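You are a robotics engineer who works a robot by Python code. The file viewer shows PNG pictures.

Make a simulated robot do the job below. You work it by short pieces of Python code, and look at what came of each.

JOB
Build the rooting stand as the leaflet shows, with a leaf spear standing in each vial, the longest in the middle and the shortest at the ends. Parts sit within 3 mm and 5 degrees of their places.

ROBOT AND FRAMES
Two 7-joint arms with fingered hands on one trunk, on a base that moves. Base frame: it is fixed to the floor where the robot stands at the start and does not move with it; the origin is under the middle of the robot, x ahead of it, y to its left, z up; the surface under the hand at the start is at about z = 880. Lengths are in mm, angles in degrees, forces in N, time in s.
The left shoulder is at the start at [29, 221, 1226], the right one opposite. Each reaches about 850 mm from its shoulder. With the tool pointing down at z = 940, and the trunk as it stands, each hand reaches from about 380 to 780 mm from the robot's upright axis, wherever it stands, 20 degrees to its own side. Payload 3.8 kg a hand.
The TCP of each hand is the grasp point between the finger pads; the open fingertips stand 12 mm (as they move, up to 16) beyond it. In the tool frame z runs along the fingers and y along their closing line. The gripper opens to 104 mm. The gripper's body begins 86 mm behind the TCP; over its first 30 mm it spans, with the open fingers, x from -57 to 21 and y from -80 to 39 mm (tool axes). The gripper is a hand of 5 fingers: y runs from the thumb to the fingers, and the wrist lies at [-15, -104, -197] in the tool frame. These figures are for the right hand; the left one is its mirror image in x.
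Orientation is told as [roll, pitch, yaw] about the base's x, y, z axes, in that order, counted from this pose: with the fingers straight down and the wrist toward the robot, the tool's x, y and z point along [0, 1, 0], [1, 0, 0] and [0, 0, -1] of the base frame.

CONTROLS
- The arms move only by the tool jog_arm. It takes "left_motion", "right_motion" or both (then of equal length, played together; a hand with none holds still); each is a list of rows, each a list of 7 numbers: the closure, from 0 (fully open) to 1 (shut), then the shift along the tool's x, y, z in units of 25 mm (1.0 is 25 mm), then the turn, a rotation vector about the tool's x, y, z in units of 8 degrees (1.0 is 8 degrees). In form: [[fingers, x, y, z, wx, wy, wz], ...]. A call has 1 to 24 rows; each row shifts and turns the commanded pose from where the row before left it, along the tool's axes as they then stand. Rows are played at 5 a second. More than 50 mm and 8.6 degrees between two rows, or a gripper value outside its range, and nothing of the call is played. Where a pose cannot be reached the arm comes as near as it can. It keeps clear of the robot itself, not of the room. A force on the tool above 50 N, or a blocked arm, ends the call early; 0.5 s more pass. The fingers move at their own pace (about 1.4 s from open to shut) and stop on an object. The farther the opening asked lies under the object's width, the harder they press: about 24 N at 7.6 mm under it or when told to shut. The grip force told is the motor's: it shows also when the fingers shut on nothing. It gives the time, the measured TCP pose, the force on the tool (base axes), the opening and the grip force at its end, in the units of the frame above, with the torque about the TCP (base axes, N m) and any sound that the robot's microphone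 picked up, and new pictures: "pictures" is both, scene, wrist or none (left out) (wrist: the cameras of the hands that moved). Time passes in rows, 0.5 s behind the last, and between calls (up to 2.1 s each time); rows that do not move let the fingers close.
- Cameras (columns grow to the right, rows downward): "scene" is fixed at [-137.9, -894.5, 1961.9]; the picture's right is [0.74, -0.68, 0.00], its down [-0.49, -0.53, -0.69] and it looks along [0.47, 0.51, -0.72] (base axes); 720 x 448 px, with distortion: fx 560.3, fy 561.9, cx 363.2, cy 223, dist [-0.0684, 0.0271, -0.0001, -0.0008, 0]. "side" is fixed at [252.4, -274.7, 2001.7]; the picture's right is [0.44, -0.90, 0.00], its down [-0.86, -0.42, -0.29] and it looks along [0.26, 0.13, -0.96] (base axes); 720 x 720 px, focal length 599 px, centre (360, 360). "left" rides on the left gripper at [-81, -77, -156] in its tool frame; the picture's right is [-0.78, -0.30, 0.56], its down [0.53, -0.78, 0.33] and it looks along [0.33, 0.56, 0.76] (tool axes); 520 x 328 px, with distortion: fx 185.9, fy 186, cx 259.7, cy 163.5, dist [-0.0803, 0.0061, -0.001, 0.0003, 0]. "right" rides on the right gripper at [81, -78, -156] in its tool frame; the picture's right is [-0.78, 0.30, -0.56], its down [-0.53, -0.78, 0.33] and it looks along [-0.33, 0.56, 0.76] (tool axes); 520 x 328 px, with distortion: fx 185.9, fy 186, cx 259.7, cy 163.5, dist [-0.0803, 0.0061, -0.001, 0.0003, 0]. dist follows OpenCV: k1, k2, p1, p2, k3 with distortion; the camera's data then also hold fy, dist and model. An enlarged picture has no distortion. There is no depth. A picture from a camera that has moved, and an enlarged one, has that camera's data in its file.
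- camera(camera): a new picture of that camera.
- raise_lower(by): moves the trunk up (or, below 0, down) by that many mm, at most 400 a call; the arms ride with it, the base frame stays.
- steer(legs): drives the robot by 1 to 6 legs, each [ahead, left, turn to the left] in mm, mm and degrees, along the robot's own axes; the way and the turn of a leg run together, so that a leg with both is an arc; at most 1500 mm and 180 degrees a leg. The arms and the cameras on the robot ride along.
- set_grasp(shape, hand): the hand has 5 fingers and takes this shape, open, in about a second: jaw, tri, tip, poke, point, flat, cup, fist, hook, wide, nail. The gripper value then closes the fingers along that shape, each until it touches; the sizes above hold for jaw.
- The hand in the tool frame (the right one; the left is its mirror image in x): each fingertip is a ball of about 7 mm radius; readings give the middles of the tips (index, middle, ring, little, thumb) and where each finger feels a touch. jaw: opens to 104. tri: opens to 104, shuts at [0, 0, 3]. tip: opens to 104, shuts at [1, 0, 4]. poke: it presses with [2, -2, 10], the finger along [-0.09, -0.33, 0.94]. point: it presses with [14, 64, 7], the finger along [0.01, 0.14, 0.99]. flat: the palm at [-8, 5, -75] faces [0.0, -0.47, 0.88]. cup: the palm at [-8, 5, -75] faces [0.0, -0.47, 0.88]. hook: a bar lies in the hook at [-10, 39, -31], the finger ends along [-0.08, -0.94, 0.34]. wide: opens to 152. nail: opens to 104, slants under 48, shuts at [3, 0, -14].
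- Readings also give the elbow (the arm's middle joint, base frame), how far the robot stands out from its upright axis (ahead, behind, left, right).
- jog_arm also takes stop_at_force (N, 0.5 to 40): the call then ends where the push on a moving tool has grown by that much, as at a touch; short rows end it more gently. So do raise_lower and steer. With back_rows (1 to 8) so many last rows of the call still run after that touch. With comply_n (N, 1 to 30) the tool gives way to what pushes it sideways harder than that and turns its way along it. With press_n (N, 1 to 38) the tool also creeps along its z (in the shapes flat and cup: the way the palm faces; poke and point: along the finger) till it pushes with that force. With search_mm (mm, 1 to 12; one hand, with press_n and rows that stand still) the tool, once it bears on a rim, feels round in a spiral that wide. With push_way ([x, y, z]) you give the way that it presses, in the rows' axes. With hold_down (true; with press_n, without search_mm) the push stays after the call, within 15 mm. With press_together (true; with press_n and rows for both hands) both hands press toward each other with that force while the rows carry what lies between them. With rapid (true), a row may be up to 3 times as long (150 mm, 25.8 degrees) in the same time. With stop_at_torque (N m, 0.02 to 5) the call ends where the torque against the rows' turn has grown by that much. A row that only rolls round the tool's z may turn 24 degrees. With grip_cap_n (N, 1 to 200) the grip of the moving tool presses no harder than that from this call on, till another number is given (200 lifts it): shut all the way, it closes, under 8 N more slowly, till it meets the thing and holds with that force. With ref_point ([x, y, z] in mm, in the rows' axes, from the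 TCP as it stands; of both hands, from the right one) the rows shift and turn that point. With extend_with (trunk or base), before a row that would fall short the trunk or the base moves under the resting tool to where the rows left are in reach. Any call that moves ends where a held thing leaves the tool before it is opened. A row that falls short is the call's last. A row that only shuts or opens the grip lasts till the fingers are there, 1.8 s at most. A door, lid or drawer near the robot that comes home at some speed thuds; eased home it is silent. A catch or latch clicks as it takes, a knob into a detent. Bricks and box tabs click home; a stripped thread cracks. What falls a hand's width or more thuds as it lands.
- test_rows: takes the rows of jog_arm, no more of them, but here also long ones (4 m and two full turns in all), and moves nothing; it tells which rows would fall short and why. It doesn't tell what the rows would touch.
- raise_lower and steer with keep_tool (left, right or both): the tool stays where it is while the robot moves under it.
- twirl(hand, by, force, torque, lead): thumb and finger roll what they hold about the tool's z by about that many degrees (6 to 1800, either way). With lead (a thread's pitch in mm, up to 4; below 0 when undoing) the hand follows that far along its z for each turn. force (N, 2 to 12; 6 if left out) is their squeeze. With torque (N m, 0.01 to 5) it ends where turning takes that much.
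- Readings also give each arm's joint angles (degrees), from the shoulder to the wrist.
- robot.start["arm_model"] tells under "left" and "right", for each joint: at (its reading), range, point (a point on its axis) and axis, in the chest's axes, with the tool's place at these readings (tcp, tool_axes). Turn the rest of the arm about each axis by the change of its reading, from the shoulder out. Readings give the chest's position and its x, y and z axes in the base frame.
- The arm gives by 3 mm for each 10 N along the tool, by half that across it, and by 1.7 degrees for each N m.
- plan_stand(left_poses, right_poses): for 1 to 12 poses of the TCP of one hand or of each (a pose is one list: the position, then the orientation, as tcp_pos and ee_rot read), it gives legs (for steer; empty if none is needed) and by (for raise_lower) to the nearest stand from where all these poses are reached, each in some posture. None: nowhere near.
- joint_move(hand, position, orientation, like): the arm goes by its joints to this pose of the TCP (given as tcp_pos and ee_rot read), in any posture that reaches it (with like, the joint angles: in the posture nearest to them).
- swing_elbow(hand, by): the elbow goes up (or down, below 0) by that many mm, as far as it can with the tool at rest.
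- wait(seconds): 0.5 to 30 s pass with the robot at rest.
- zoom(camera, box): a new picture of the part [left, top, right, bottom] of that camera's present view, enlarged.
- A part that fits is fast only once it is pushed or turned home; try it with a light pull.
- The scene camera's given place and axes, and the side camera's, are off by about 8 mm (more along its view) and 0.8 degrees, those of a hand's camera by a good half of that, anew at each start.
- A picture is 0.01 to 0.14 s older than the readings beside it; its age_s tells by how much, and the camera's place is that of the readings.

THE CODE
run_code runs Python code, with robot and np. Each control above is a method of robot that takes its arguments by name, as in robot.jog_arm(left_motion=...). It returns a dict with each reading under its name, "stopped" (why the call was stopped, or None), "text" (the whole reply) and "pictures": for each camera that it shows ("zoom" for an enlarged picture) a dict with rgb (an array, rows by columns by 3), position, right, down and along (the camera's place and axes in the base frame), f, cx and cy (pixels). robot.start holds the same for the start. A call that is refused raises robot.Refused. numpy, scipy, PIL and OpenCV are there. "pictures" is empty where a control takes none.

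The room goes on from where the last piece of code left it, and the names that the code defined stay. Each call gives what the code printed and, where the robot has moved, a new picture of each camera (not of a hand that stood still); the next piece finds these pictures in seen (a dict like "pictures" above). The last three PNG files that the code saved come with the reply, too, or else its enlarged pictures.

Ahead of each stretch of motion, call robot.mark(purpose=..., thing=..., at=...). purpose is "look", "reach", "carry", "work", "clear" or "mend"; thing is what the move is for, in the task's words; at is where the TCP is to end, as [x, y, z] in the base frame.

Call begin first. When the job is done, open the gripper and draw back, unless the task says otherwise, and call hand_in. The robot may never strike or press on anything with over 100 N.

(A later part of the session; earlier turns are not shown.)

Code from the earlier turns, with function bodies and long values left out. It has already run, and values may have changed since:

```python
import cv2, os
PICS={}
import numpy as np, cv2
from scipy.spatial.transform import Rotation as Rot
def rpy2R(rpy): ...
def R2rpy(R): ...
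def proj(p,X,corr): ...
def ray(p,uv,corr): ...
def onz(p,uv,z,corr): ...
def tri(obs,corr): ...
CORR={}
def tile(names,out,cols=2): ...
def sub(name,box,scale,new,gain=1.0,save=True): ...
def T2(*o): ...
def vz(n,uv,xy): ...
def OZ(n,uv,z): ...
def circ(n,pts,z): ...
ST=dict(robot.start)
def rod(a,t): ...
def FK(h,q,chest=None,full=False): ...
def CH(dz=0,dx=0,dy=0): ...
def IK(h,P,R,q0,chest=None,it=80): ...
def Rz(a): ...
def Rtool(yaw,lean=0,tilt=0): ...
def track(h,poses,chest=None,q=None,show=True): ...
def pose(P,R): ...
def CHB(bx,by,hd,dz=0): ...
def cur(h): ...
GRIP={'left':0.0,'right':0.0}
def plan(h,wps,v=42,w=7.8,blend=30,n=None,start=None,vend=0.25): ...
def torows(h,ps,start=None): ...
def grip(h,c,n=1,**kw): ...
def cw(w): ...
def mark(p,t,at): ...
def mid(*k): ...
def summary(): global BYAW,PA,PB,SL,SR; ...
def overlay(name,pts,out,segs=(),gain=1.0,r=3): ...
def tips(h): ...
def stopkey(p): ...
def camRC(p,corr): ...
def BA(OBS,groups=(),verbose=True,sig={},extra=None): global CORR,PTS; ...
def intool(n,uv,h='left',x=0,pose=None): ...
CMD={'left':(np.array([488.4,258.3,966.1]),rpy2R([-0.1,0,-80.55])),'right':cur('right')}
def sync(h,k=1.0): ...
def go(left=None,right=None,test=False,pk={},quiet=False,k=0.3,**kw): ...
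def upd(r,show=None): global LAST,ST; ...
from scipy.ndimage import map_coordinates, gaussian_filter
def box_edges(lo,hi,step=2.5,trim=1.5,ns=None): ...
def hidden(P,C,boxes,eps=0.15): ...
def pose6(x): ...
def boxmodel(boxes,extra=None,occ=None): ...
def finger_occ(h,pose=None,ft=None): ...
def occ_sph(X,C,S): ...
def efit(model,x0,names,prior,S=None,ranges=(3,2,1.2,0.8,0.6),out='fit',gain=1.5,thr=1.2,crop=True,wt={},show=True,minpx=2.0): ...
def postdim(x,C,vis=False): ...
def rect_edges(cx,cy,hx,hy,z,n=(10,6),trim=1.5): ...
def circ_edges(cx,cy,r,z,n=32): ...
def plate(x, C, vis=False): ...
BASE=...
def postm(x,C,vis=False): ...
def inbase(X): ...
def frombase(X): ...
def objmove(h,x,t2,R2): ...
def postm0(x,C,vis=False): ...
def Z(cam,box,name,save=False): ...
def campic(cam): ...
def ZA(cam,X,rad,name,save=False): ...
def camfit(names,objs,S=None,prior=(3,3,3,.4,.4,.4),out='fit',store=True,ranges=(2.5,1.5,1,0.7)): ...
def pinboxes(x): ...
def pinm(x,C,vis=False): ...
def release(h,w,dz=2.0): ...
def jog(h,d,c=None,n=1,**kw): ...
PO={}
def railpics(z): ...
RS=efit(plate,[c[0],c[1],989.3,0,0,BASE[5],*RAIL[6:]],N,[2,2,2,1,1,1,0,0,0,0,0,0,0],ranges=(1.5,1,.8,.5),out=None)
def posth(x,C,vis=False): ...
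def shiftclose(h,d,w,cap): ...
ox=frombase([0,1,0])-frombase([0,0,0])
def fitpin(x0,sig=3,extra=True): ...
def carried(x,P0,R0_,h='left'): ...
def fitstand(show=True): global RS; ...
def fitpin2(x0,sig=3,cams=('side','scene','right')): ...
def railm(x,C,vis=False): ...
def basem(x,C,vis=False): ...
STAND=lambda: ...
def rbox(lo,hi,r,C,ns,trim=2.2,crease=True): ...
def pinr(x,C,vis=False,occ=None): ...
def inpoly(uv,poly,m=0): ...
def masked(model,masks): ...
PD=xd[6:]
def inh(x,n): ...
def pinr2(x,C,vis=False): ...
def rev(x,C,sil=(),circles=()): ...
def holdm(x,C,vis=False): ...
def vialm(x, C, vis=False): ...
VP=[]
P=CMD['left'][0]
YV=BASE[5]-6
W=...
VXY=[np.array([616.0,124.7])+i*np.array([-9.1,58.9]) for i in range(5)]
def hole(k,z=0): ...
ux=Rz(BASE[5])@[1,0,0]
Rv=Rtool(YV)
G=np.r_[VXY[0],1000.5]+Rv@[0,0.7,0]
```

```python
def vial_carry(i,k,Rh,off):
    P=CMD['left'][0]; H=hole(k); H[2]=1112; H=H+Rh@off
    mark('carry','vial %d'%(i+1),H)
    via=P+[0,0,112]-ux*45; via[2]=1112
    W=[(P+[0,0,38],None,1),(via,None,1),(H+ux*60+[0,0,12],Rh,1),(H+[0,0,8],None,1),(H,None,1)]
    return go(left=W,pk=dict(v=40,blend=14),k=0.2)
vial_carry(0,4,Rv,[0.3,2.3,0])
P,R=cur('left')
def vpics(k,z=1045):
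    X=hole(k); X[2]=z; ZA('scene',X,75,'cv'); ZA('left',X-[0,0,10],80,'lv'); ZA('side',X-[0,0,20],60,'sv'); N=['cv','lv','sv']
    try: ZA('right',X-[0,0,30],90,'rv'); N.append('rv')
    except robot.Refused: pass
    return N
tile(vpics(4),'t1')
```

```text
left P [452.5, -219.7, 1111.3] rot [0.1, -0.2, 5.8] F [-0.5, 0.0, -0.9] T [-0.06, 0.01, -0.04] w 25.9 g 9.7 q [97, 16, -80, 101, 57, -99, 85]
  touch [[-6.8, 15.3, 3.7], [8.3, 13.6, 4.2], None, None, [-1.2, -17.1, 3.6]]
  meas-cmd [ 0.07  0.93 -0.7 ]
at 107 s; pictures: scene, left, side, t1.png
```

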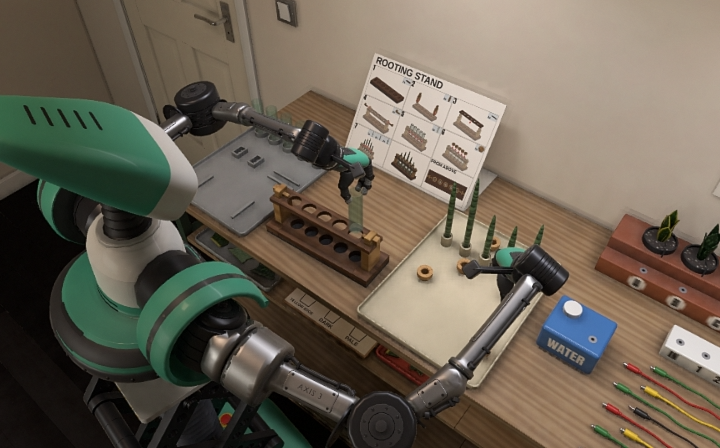

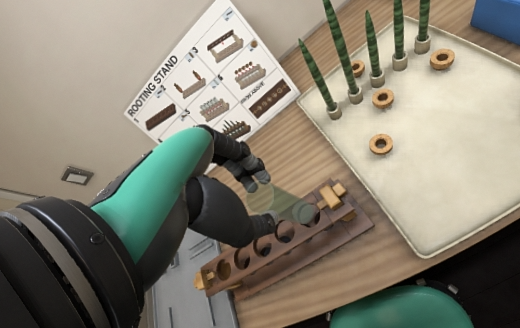

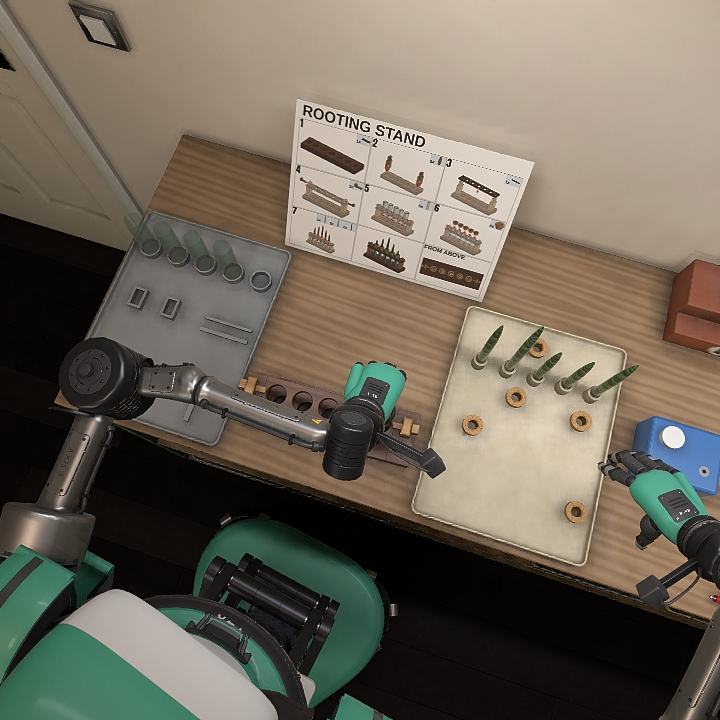

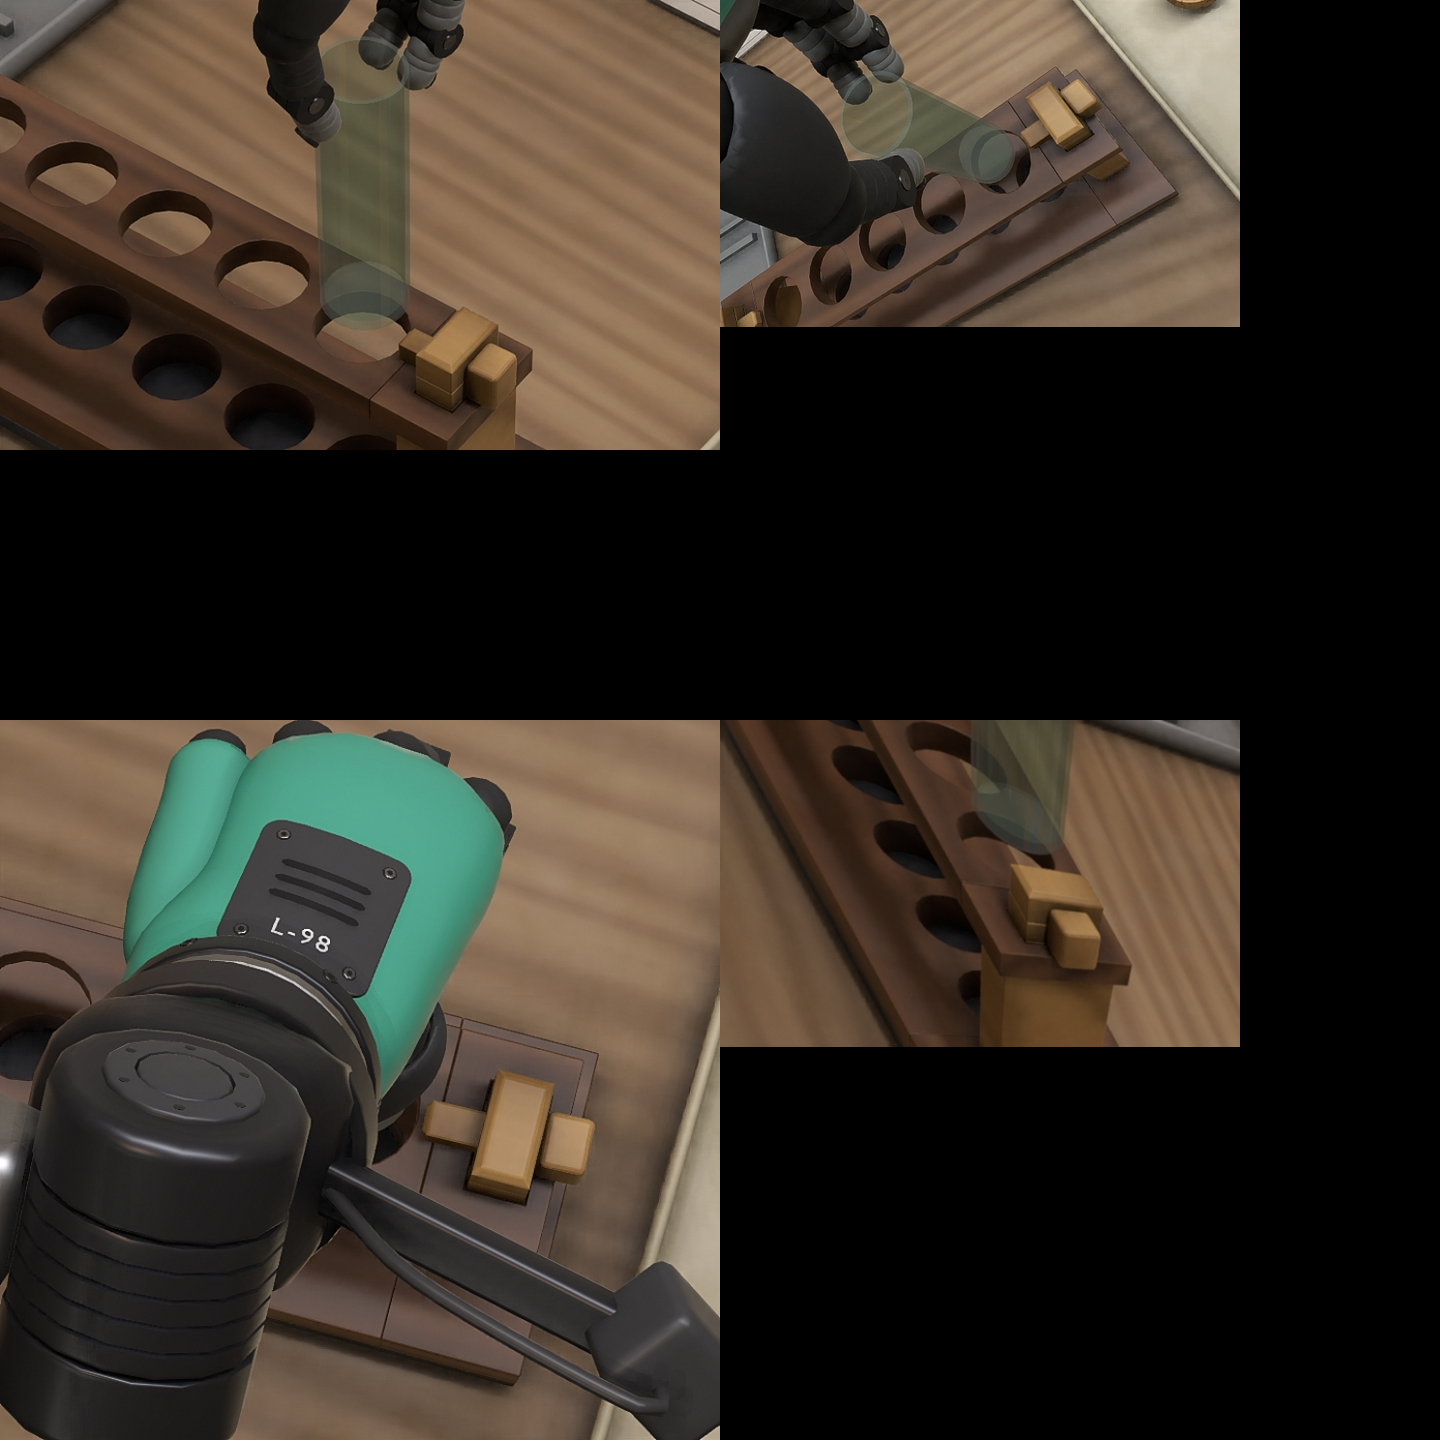

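```python
HP=np.array([(-20,203),(45,194),(88,202),(148,147),(183,125),(211,122),(247,136),(268,160),(272,182),(250,196),(246,212),(270,208),(282,225),(272,243),(245,252),(215,247),(186,234),(166,272),(147,296),(147,348),(-20,348)],float)
def handmask(n,X):
    p=PICS[n]
    if p['cam'] not in('left','right'): return np.zeros(len(X),bool)
    q=dict(p); s0=PICS['start_'+p['cam']]
    for k in('f','cx','cy','fy','dist'): q[k]=s0[k]
    uv=proj(q,X,CORR)
    if p['cam']=='right': uv[:,0]=520-uv[:,0]
    return inpoly(uv,HP,2)
def camfit(names,objs,S=None,prior=(1.5,1.5,1.5,.25,.25,.25),out='fit',ranges=(2.5,1.5,1,0.7),cyl=()):
    p=PICS[names[0]]; CORR.pop(p['_k'] if '_k' in p else None,None); R,C=camRC(p,CORR); CORR.pop(p['_k'],None); R,C=camRC(p,CORR)
    W=[m(x,C) for m,x in objs]; X=np.vstack([w[0] for w in W]); T=np.vstack([w[1] for w in W]); V=np.concatenate([m(x,C,True) for m,x in objs])&(((X-C)@R[:,2])>50)
    X=X[V];T=T[V]; V=~handmask(names[0],X); X=X[V];T=T[V]
    def m(x,C_,vis=False):
        if vis: return np.ones(len(X),bool)
        D=R@Rot.from_rotvec(np.radians(x[3:6])).as_matrix().T@R.T
        return C+(X-C-R@x[:3])@D.T,T@D.T
    x=efit(m,np.zeros(6),names,np.array(prior)*0.6,S=S,out=out,ranges=ranges)
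    CORR[p['_k']]=x
    return x
def vialh(x,C,vis=False):
    P,T,V=rev(x,C,[(16.95,-6,16.95,-117,45)],[(16.95,-119,48,'near'),(15.9,0,40,'all')])
    return V if vis else (P,T)
def fitvial(k,N,x0):
    ZA('left',frombase([0,(2-k)*30,60]),150,'lw'); print('left cam',camfit(['lv','lw'],STAND(),out='fit0'))
    if 'rv' in N: print('right cam',camfit(['rv'],STAND(),S=finger_occ('left'),out=None))
    x=efit(vialh,x0,[n for n in N if n!='sv'],[2,2,1.5,2,2],S=finger_occ('left')*[1,1,1,.9],ranges=(3,2,1.2,.8,.5),thr=0.6,gain=1.4)
    t,Ro=pose6([*x,0]); hk=inbase(hole(k)); print('vial',x,'bottom-hole',inbase(t+Ro@[0,0,-119])-hk,'top-hole',inbase(t)-hk)
    return np.r_[x,0]
x=fitvial(4,['cv','lv','rv'],[*(P+R@[0,-2.3,-7]),0,-0.5])
print('in tool',R.T@(x[:3]-P),R.T@pose6(x)[1][:,2])
```

```text
lv 451 med|e| 0.17 mm;  lw 624 med|e| 0.26 mm;
left cam [-1.13 -0.94  1.66  0.06  0.07  0.04]
  rv 330 med|e| 0.13 mm;
right cam [ 2.4  -2.02  1.52 -0.1  -0.2  -0.05]
  cv 115 med|e| 0.16 mm;  lv 105 med|e| 0.25 mm;  rv 41 med|e| 0.11 mm;
vial [ 451.09 -221.94 1121.06    0.71   -0.65] bottom-hole [ 2.36  0.21 93.51] top-hole [  0.74  -0.96 212.5 ]
in tool [-2.07 -1.59 -9.77] [-0.01 -0.01 -1.  ]
at 107 s; pictures: fit0.png, fit.png
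```

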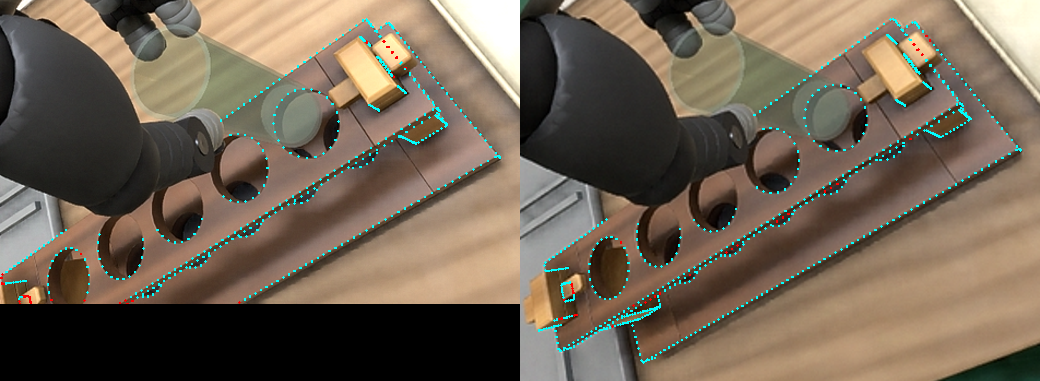

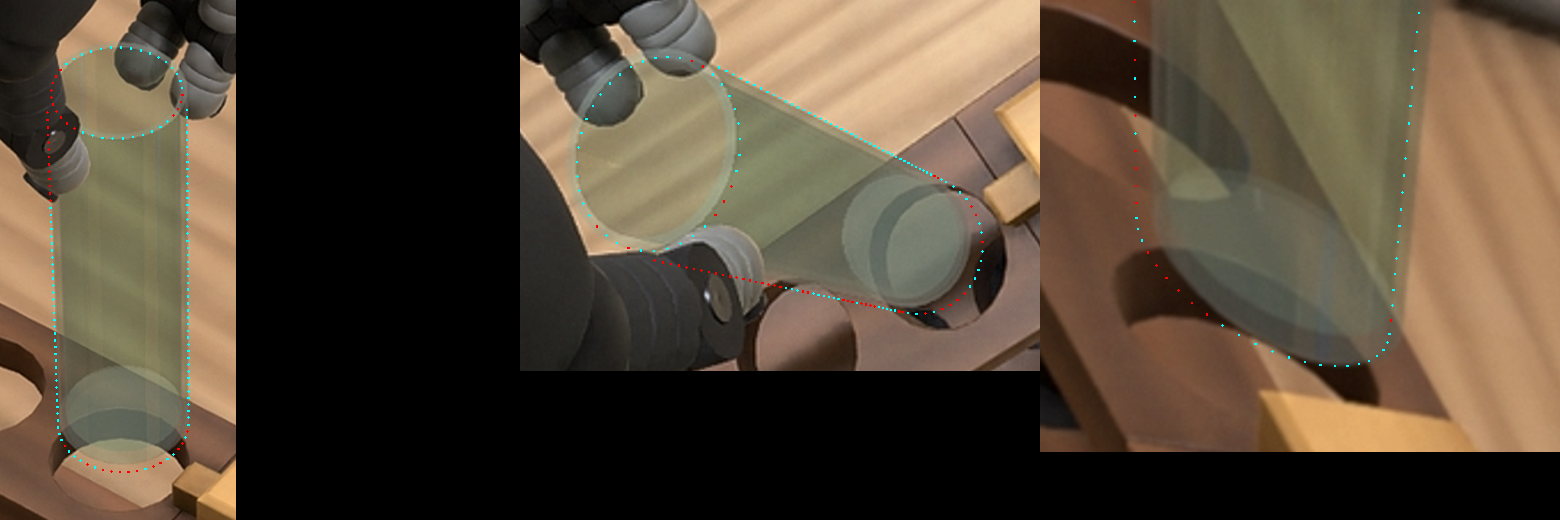

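```python
a=sub('cv',(295,230,435,370),5,'t3',1.8,save=False); b=sub('rv',(220,0,380,160),4.4,'t4',1.8,save=False); c_=sub('lv',(200,90,330,220),5.4,'t5',1.6,save=False)
tile(['t3','t4','t5'],'t1',3)
```

```text
at 107 s; pictures: none, as the robot has not moved
```

```python
tile(['t3','t4','t5'],'close1',2); print(os.path.exists('close1.png'))
```

```text
True
at 107 s; pictures: close1.png
```

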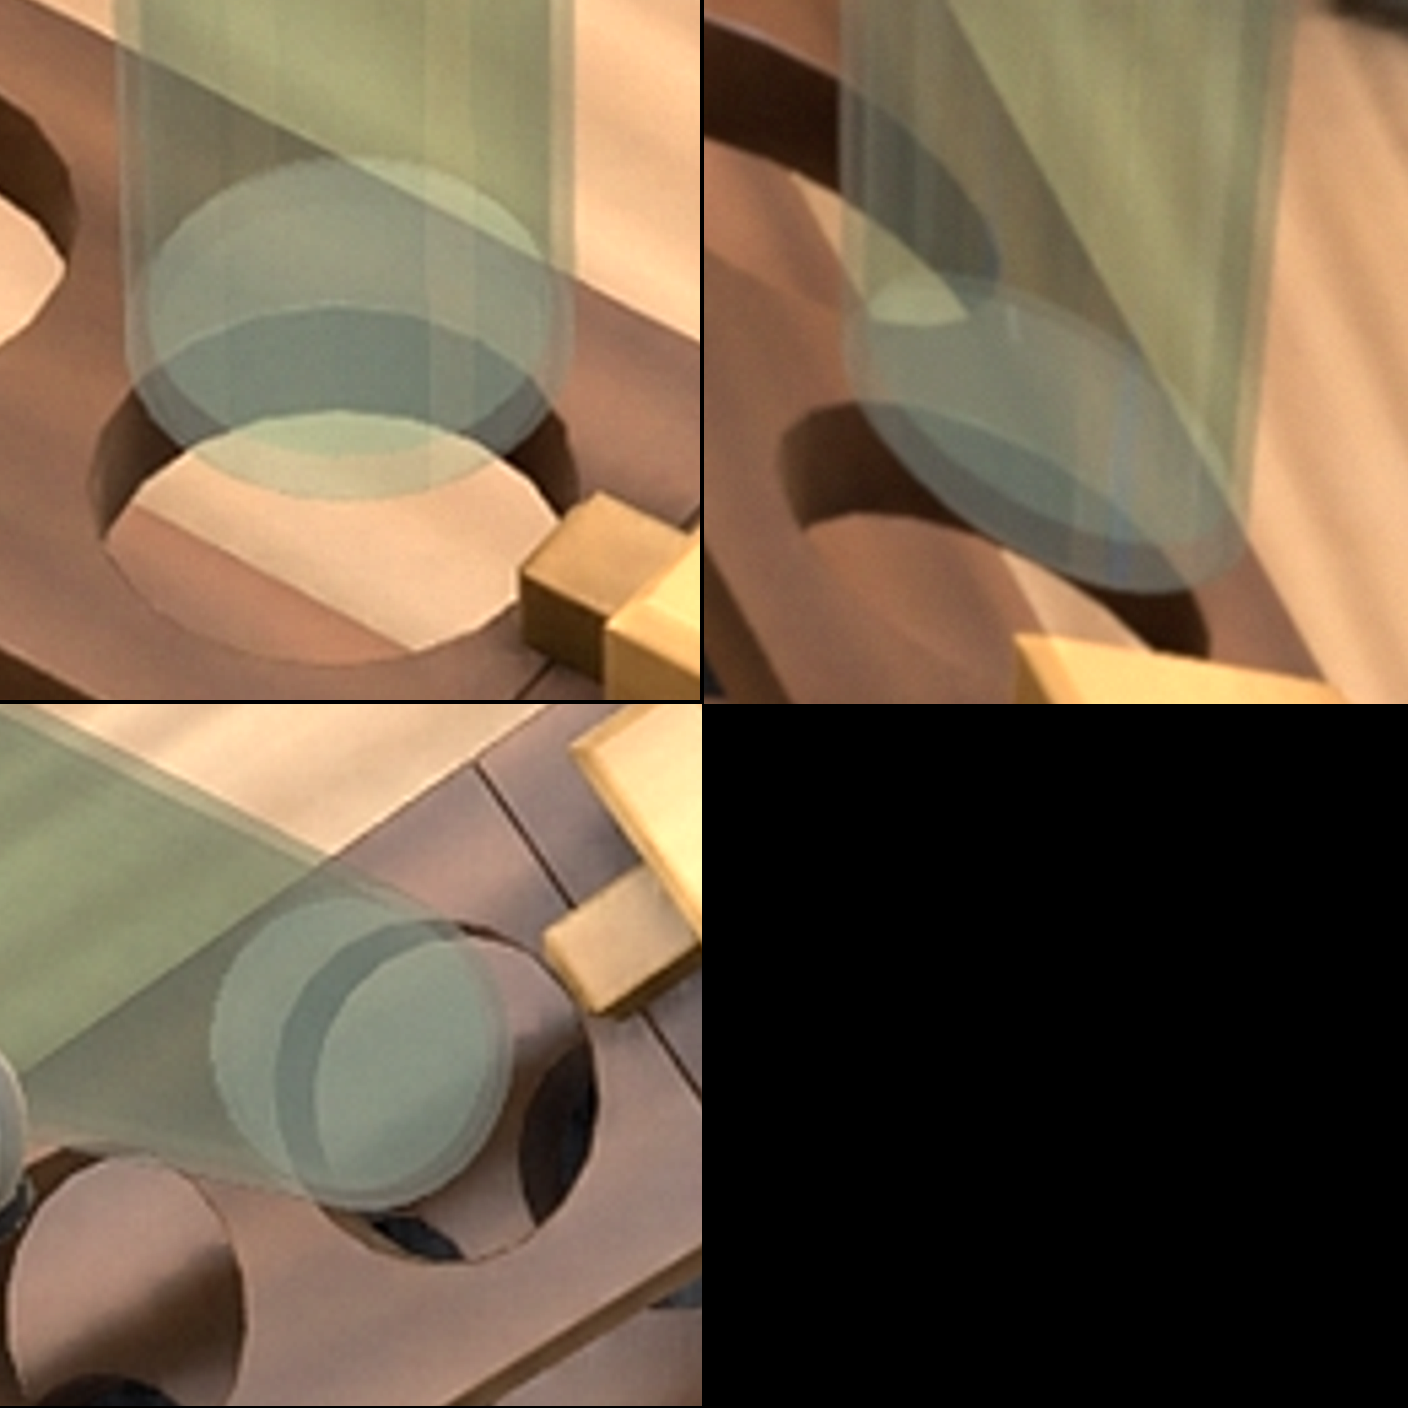

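```python
fl=T2(('t3',(346,308)),('t4',(343,408)),('t5',(355,339))); print(fl,inbase(fl[:3])-inbase(hole(4)))
def vialh(x,C,vis=False):
    ri,L=x[5:7]
    P,T,V=rev(x,C,[(16.95,-6,16.95,-L,40),(ri,-6,ri,-L+3,40)],[(ri,-L,64,'all'),(ri,0,40,'far'),(16.95,0,40,'all')])
    return V if vis else (P,T)
L0=x[2]-fl[2]; d=(x[:3]-fl[:3])/L0
x=efit(vialh,[*x[:3],-np.degrees(d[1]),np.degrees(d[0]),15.3,L0],['cv','lv','rv'],[2,2,2,2,2,.5,2],S=finger_occ('left')*[1,1,1,.9],ranges=(.9,.7,.5),thr=0.6,gain=1.4,minpx=1.2)
t,Ro=pose6([*x[:5],0]); hk=inbase(hole(4)); print('vial',x,'bottom-hole',inbase(t+Ro@[0,0,-119])-hk,'top-hole',inbase(t)-hk)
print('in tool',R.T@(x[:3]-P),np.degrees(R.T@Ro[:,2]))
```

```text
[ 454.07 -218.94 1005.08    4.03] [ 4.27  1.37 96.52]
  cv 240 med|e| 0.06 mm;  lv 223 med|e| 0.10 mm;  rv 108 med|e| 0.11 mm;
vial [ 453.75 -219.35 1118.47    0.66   -0.56   15.12  114.12] bottom-hole [ 5.28  2.14 90.92] top-hole [  3.87   1.04 209.9 ]
in tool [ 0.24  1.3  -7.16] [ -0.5   -0.42 -57.29]
at 107 s; pictures: fit.png
```

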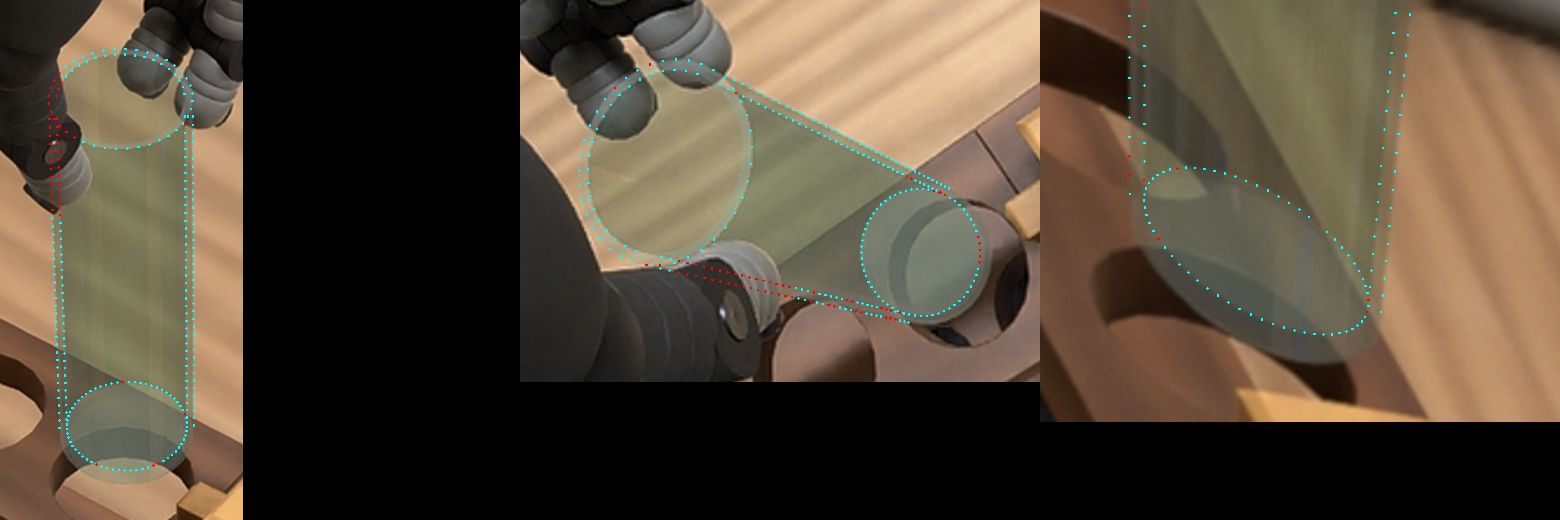

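```python
def axmove(h,x,t2):
    "hand pose that stands the held round thing upright with its origin at t2"
    t,R=pose6([*x[:5],0]); a=R[:,2]; v=np.cross(a,[0,0,1]); D=Rot.from_rotvec(v/np.linalg.norm(v)*np.arcsin(np.linalg.norm(v))).as_matrix()
    P,Rh=CMD[h]; return np.array(t2)+D@(P-t),D@Rh
def vial_insert(i,k,x):
    o=inbase(RS[:3])[:2]*0.6; H=hole(k)+Rz(BASE[5])@[*o,0]
    P1_,R1_=axmove('left',x,[H[0],H[1],989.6+119+4]); P2_,_=axmove('left',x,[H[0],H[1],1010.3-2.0])
    mark('carry','vial %d'%(i+1),P2_+[0,0,2])
    r=go(left=[(P1_,R1_,1),(P2_,R1_,1)],pk=dict(v=6,w=1,blend=1.5,vend=0.4),stop_at_force=4,k=0.0)
    print('expected seated z',P2_[2]+2); return P2_[2]+2
zs=vial_insert(0,4,x)
X=hole(4); X[2]=960; ZA('scene',X,75,'cv',True)
```

```text
left P [450.8, -221.6, 1002.8] rot [-0.5, 0.3, 5.8] F [0.1, 0.8, 0.7] T [0.0, 0.0, 0.0] w 26.7 g 6.8 q [87, 17, -88, 103, 47, -91, 90]
  touch [[-7.4, 13.6, 4.6], [6.6, 14.0, 3.5], None, None, [-0.6, -18.3, 3.3]]
  meas-cmd [1.68 0.26 1.08]
expected seated z 1003.7180476984504
at 112 s; pictures: scene, left, side, cv.png
```

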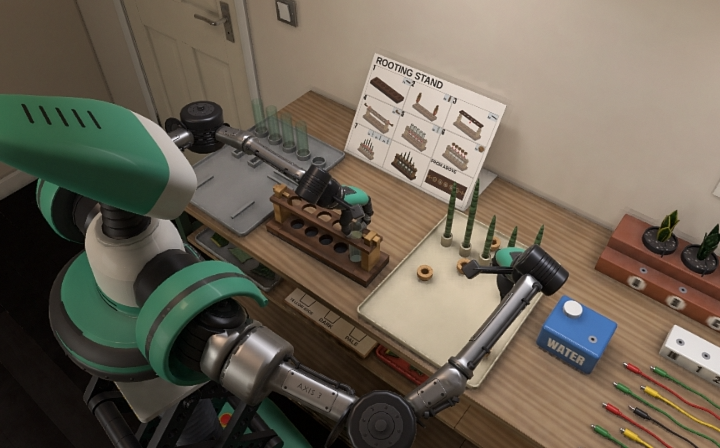

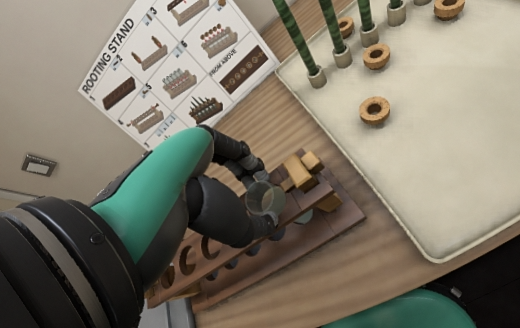

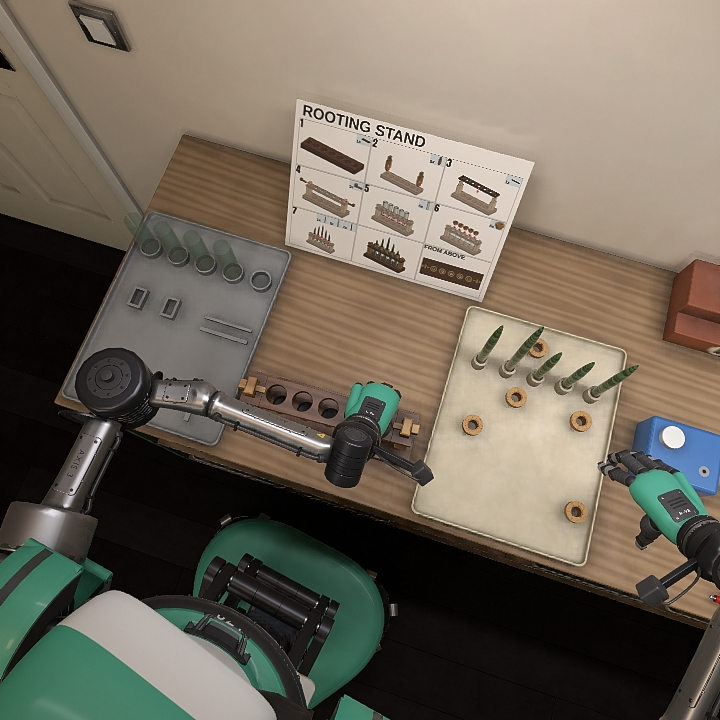

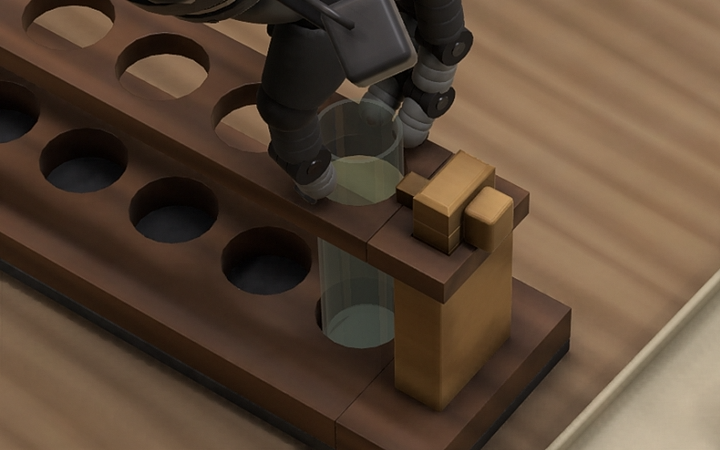

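```python
def gsearch(model,x0,names,grid,S=None,cap=5.0,sig=1.0):
    "best shift of the whole model (grid: N x 3) by edge strength"
    sc=np.zeros(len(grid))
    for n in names:
        p=PICS[n]; R,C=camRC(p,CORR); X,T=model(x0,C); v=model(x0,C,True)&~occ_sph(X,C,S); X=X[v];T=T[v]
        if not len(X): continue
        im=np.sqrt(p['rgb'].astype(float))*16; gx=gaussian_filter(im,(sig,sig,0),order=(0,1,0)); gy=gaussian_filter(im,(sig,sig,0),order=(1,0,0))
        uv=proj(p,X,CORR); t=proj(p,X+0.1*T,CORR)-uv; t/=np.linalg.norm(t,axis=1)[:,None]; nr=np.c_[-t[:,1],t[:,0]]
        q=proj(p,(X[None]+grid[:,None]).reshape(-1,3),CORR).reshape(len(grid),len(X),2)-0.5; g=0
        for c_ in range(3):
            g=g+(map_coordinates(gx[...,c_],[q[...,1],q[...,0]],order=1)*nr[:,0]+map_coordinates(gy[...,c_],[q[...,1],q[...,0]],order=1)*nr[:,1])**2
        sc+=np.minimum(np.sqrt(g/3),cap).mean(1)
    return grid[sc.argmax()]
def grid3(a,b,st=0.6):
    r=np.arange(-a,a+.01,st); z=np.arange(-b,b+.01,st); return np.array(np.meshgrid(r,r,z)).reshape(3,-1).T
def ring(specs):
    def m(x,C,vis=False):
        P,T,V=rev(x,C,[],specs); return V if vis else (P,T)
    return m
VIN=np.array([0.2,0.5,-7.0])
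def fitvial(k):
    P,R=cur('left'); N=[n for n in vpics(k) if n!='sv']
    ZA('left',frombase([0,(2-k)*30,60]),150,'lw'); a=camfit(['lv','lw'],STAND(),out=None)
    if 'rv' in N: b=camfit(['rv'],STAND(),S=finger_occ('left'),out=None)
    S=finger_occ('left')*[1,1,1,.9]; top=P+R@VIN; bot=top+R@[0,0,114.1]
    top=top+gsearch(ring([(15.1,0,40,'far'),(16.95,0,48,'all')]),[*top,0,0],N,grid3(4.8,3),S,cap=3)
    bot[2]=top[2]-114.1; bot=bot+gsearch(ring([(15.1,0,64,'all')]),[*bot,0,0],N,grid3(7.2,1.2),S,cap=3)
    d=(top-bot)/114.1
    x=efit(vialh,[*top,-np.degrees(d[1]),np.degrees(d[0]),15.12,114.1],N,[2,2,2,2,2,0,0],S=S,ranges=(.9,.7,.5),thr=0.6,gain=1.4,minpx=1.2)
    t,Ro=pose6([*x[:5],0]); hk=inbase(hole(k)); print('vial',x[:5],'bottom-hole',inbase(t+Ro@[0,0,-119])-hk,'top-hole',inbase(t)-hk,'in tool',R.T@(x[:3]-P))
    return x
def vial_next(i,kprev):
    P=CMD['left'][0]; CMD['left']=(P+[0,0,1],CMD['left'][1]) if False else CMD['left']
    mark('clear','vial %d'%i,P+[0,0,45]); grip('left',cw(50))
    G=np.r_[VXY[i],1000.5]+Rv@[0,1.0,0]
    mark('reach','vial %d'%(i+1),G)
    go(left=[(P+[0,0,48],None,None),(G+[0,0,52]-ux*20,Rv,cw(52)),(G+[0,0,30],None,None),(G,None,None)],pk=dict(blend=14),k=0.2)
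def standing(k):
    X=hole(k); X[2]=1010.3; ZA('scene',X-[0,0,20],60,'cs'); ZA('side',X,60,'ss')
    m=ring([(15.1,0,40,'far'),(16.95,0,48,'all')])
    X=X+gsearch(m,[*X,0,0],['cs','ss'],grid3(2.4,3),cap=3)
    v=efit(m,[*X,0,0],['cs','ss'],[2,2,2,0,0],ranges=(.8,.6,.5),thr=.6,out='fit0',minpx=1.2); print('vial in hole',k,inbase(v[:3])-inbase(hole(k)),v[2]); return v
vial_next(1,4)
standing(4)
grip('left',1.0,grip_cap_n=10)
```

```text
left P [449.8, -221.6, 1001.5] rot [-0.5, 0.3, 5.8] F [0.08, -0.17, 0.07] T [0.01, -0.01, -0.01] w 49.2 g 0.0 q [87, 17, -88, 102, 47, -91, 90]
left P [607.2, 183.7, 1000.6] rot [0.0, -0.1, 5.6] F [-0.1, 0.7, 1.0] T [0.0, 0.01, 0.0] w 51.0 g 0.1 q [85, 57, -82, 79, 66, -58, 33]
  meas-cmd [-0.69 -0.    0.1 ]
  cs 66 med|e| 0.05 mm;  ss 67 med|e| 0.10 mm;
vial in hole 4 [  1.03  -0.86 101.51] 1010.0743226525518
left P [607.6, 183.4, 1000.3] rot [0.0, -0.1, 5.6] F [0.0, 0.17, 0.21] T [0.02, 0.0, 0.0] w 27.0 g 9.9 q [85, 57, -82, 79, 66, -57, 33]
  touch [[-7.0, 14.9, 3.7], [6.6, 16.0, 4.3], None, None, [-1.4, -16.9, 4.1]]
at 119 s; pictures: scene, left, side, fit0.png
```

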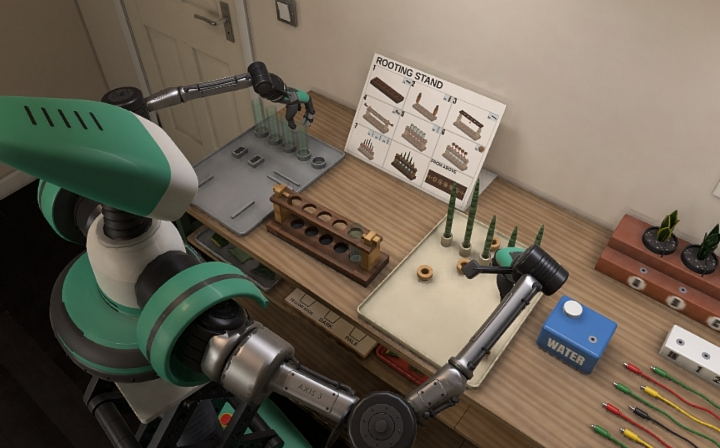

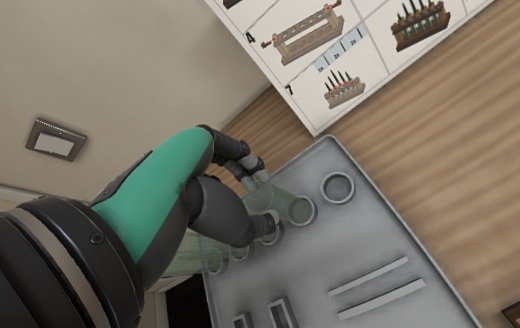

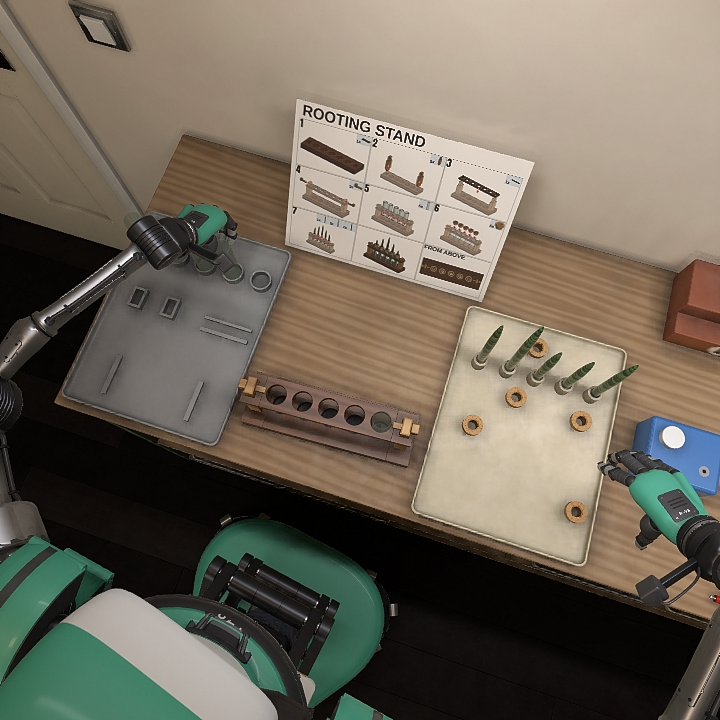

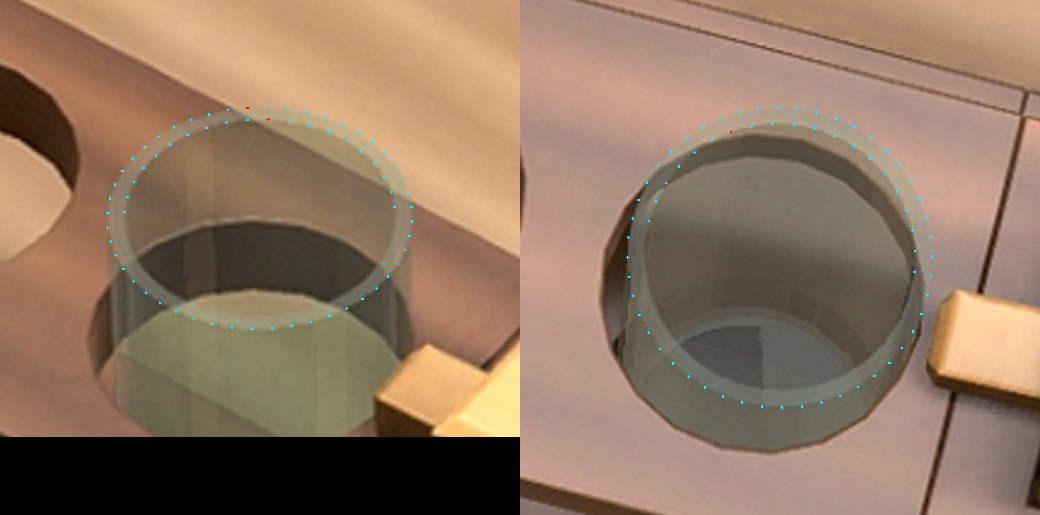

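```python
vial_carry(1,3,Rv,[-0.5,-1.0,0])
x=fitvial(3)
```

```text
left P [440.6, -176.6, 1111.6] rot [0.0, 0.0, 5.6] F [-0.4, 1.6, -0.5] T [-0.06, 0.0, 0.0] w 26.1 g 10.2 q [99, 25, -81, 110, 60, -98, 86]
  touch [[-7.1, 14.7, 3.7], [8.0, 13.9, 4.4], None, None, [-0.8, -17.5, 3.3]]
  meas-cmd [ 0.9  -0.59 -0.4 ]
  lv 306 med|e| 0.44 mm;  lw 530 med|e| 0.64 mm;
  rv 326 med|e| 0.13 mm;
  cv 197 med|e| 0.11 mm;  lv 155 med|e| 0.16 mm;  rv 43 med|e| 0.25 mm;
vial [ 439.77 -175.49 1120.51   -1.71    0.34] bottom-hole [-2.29 -3.23 93.  ] top-hole [ -0.88   0.1  211.95] in tool [ 1.18 -0.72 -8.91]
at 122 s; pictures: scene, left, side, fit.png
```

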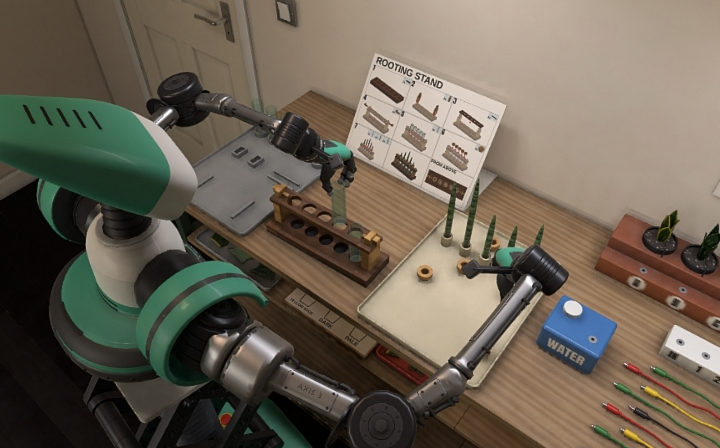

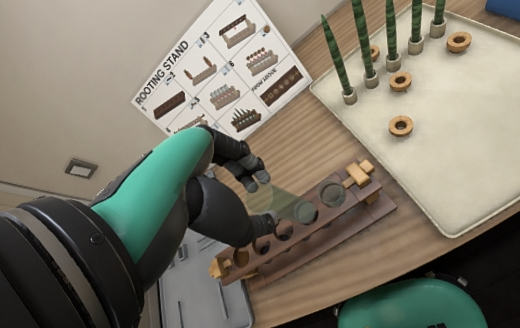

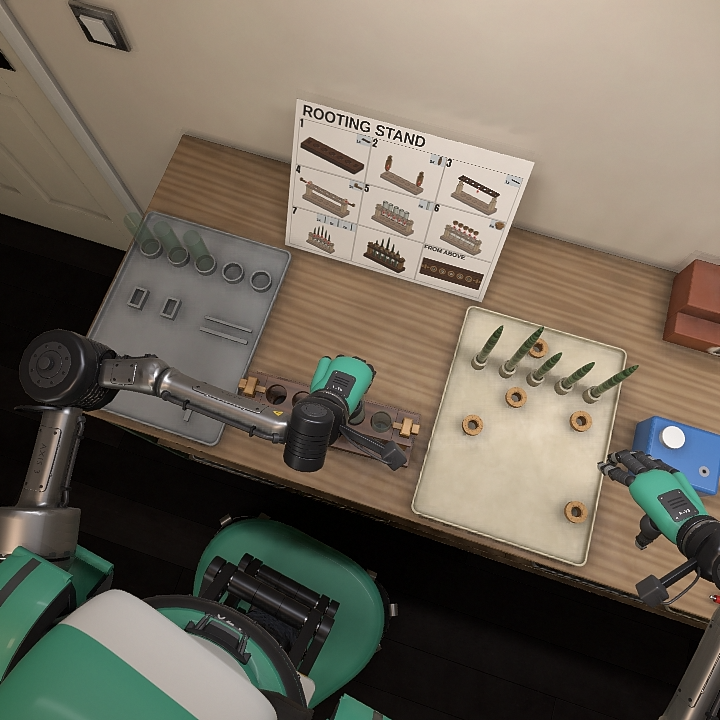

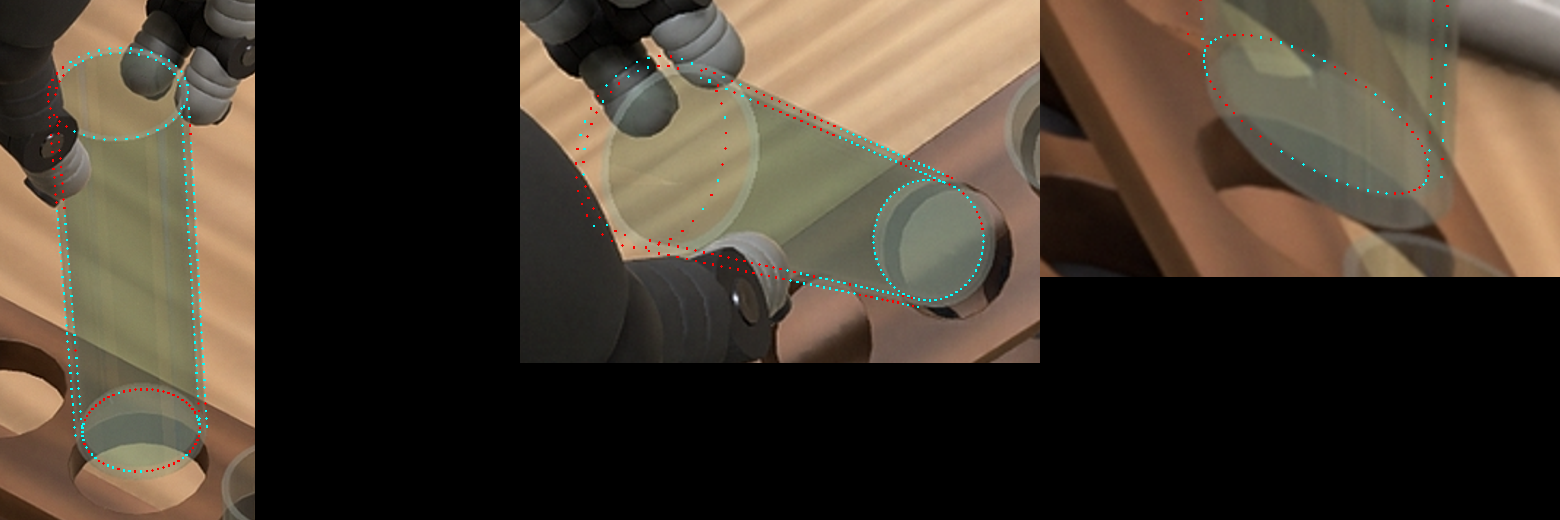

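```python
def camfit(names,objs,S=None,prior=(1.5,1.5,1.5,.25,.25,.25),out='fit',ranges=(1.5,1.2,1,0.7)):
    p=PICS[names[0]]; camRC(p,CORR); CORR.pop(p['_k'],None); R,C=camRC(p,CORR)
    W=[m(x,C) for m,x in objs]; X=np.vstack([w[0] for w in W]); T=np.vstack([w[1] for w in W]); V=np.concatenate([m(x,C,True) for m,x in objs])&(((X-C)@R[:,2])>50)
    X=X[V];T=T[V]; V=~handmask(names[0],X); X=X[V];T=T[V]
    def m(x,C_,vis=False):
        if vis: return np.ones(len(X),bool)
        D=R@Rot.from_rotvec(np.radians(x[3:6])).as_matrix().T@R.T
        return C+(X-C-R@x[:3])@D.T,T@D.T
    g=gsearch(m,np.zeros(6),names,grid3(4.8,4.8,0.8)@R.T,S,cap=6,sig=1.2)
    x=efit(m,np.r_[-R.T@g,0,0,0],names,np.array(prior),S=S,out=out,ranges=ranges)
    CORR[p['_k']]=x; print('  camfit',p['cam'],x,'world',R@x[:3])
    return x
x=fitvial(3)
```

```text
lv 471 med|e| 0.16 mm;  lw 582 med|e| 0.26 mm;
  camfit left [-3.24 -0.08  2.22  0.03  0.18 -0.19] world [1.95 3.41 0.15]
  rv 330 med|e| 0.12 mm;
  camfit right [ 2.31 -2.49  1.5  -0.2  -0.25  0.  ] world [3.13 1.75 0.98]
  cv 230 med|e| 0.12 mm;  lv 211 med|e| 0.16 mm;  rv 70 med|e| 0.09 mm;
vial [ 441.31 -173.33 1118.25   -1.07   -0.2 ] bottom-hole [ 1.04 -0.34 90.71] top-hole [  1.08   1.91 209.69] in tool [ 3.19  1.03 -6.65]
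at 122 s; pictures: fit.png
```

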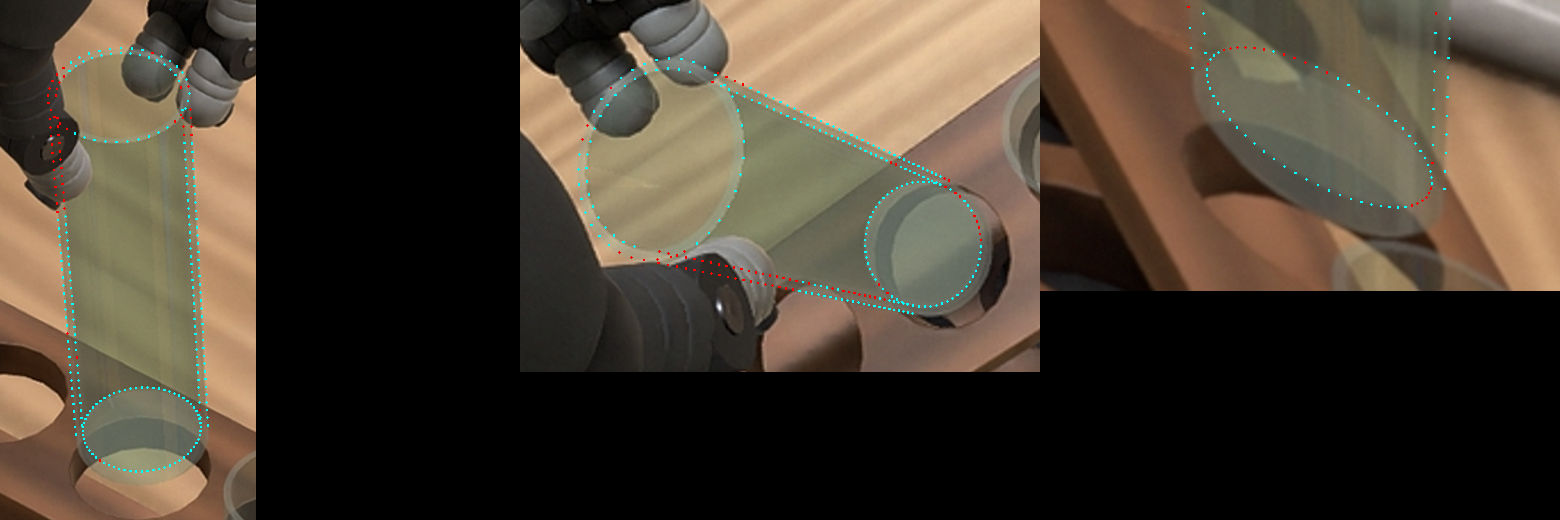

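```python
zs=vial_insert(1,3,x)
ok=ST['left_tcp_pos'][2]<zs+3.5
print(ok)
if ok:
    vial_next(2,3); standing(3)
    grip('left',1.0,grip_cap_n=10)
    if 22<ST['left_width']<32:
        vial_carry(2,2,Rv,[-0.8,-1.0,0]); x=fitvial(2)
```

```text
left P [440.5, -178.0, 1001.8] rot [0.8, -0.1, 5.6] F [0.6, 0.8, 0.8] T [0.01, 0.01, 0.01] w 26.1 g 10.0 q [90, 25, -91, 111, 49, -90, 91]
  touch [[-6.5, 15.1, 4.0], [7.5, 14.5, 4.1], None, None, [-0.8, -16.6, 3.3]]
  meas-cmd [ 0.99 -0.37 -0.12]
expected seated z 1003.9227328798404
True
left P [440.4, -178.0, 1001.8] rot [0.8, -0.1, 5.6] F [0.04, -0.06, 0.24] T [0.01, 0.01, 0.0] w 49.3 g 0.1 q [90, 25, -91, 111, 49, -90, 91]
left P [597.1, 243.4, 998.3] rot [-0.2, -0.1, 5.8] F [0.2, 0.7, 0.2] T [0.0, -0.03, 0.01] w 51.4 g 0.1 q [87, 62, -85, 76, 73, -53, 24]
  meas-cmd [-1.69  0.8  -2.2 ]
  cs 65 med|e| 0.03 mm;  ss 64 med|e| 0.09 mm;
vial in hole 3 [  0.88  -0.92 101.55] 1010.1100522628001
left P [597.2, 243.4, 998.0] rot [-0.3, -0.1, 5.9] F [-0.08, 0.09, -0.1] T [-0.04, 0.01, -0.02] w 27.8 g 9.9 q [87, 62, -85, 76, 73, -53, 24]
  touch [[-7.0, 15.5, 3.7], [7.0, 15.5, 4.3], None, None, [-1.4, -16.6, 3.6]]
left P [433.1, -130.7, 1113.0] rot [-0.3, -0.1, 5.9] F [0.5, 0.5, -0.4] T [0.0, 0.0, -0.02] w 26.5 g 7.2 q [101, 35, -83, 117, 63, -95, 85]
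  touch [[-7.6, 15.4, 3.3], [6.8, 15.7, 4.7], None, None, [-1.1, -16.9, 3.5]]
  meas-cmd [ 2.89 -0.13  1.  ]
  lv 463 med|e| 0.15 mm;  lw 582 med|e| 0.24 mm;
  camfit left [-2.06  0.12  1.09 -0.    0.1  -0.  ] world [0.91 2.12 0.28]
  rv 299 med|e| 0.12 mm;
  camfit right [ 2.2  -1.97  2.52 -0.11 -0.31  0.05] world [ 3.59  1.46 -0.02]
  cv 235 med|e| 0.06 mm;  lv 218 med|e| 0.09 mm;  rv 20 med|e| 0.09 mm;
vial [ 434.31 -129.04 1120.95    1.47    0.35] bottom-hole [ 3.16  3.11 93.42] top-hole [  3.24  -0.03 212.38] in tool [ 1.48  1.39 -7.95]
at 138 s; pictures: scene, left, side, fit0.png, fit.png
```

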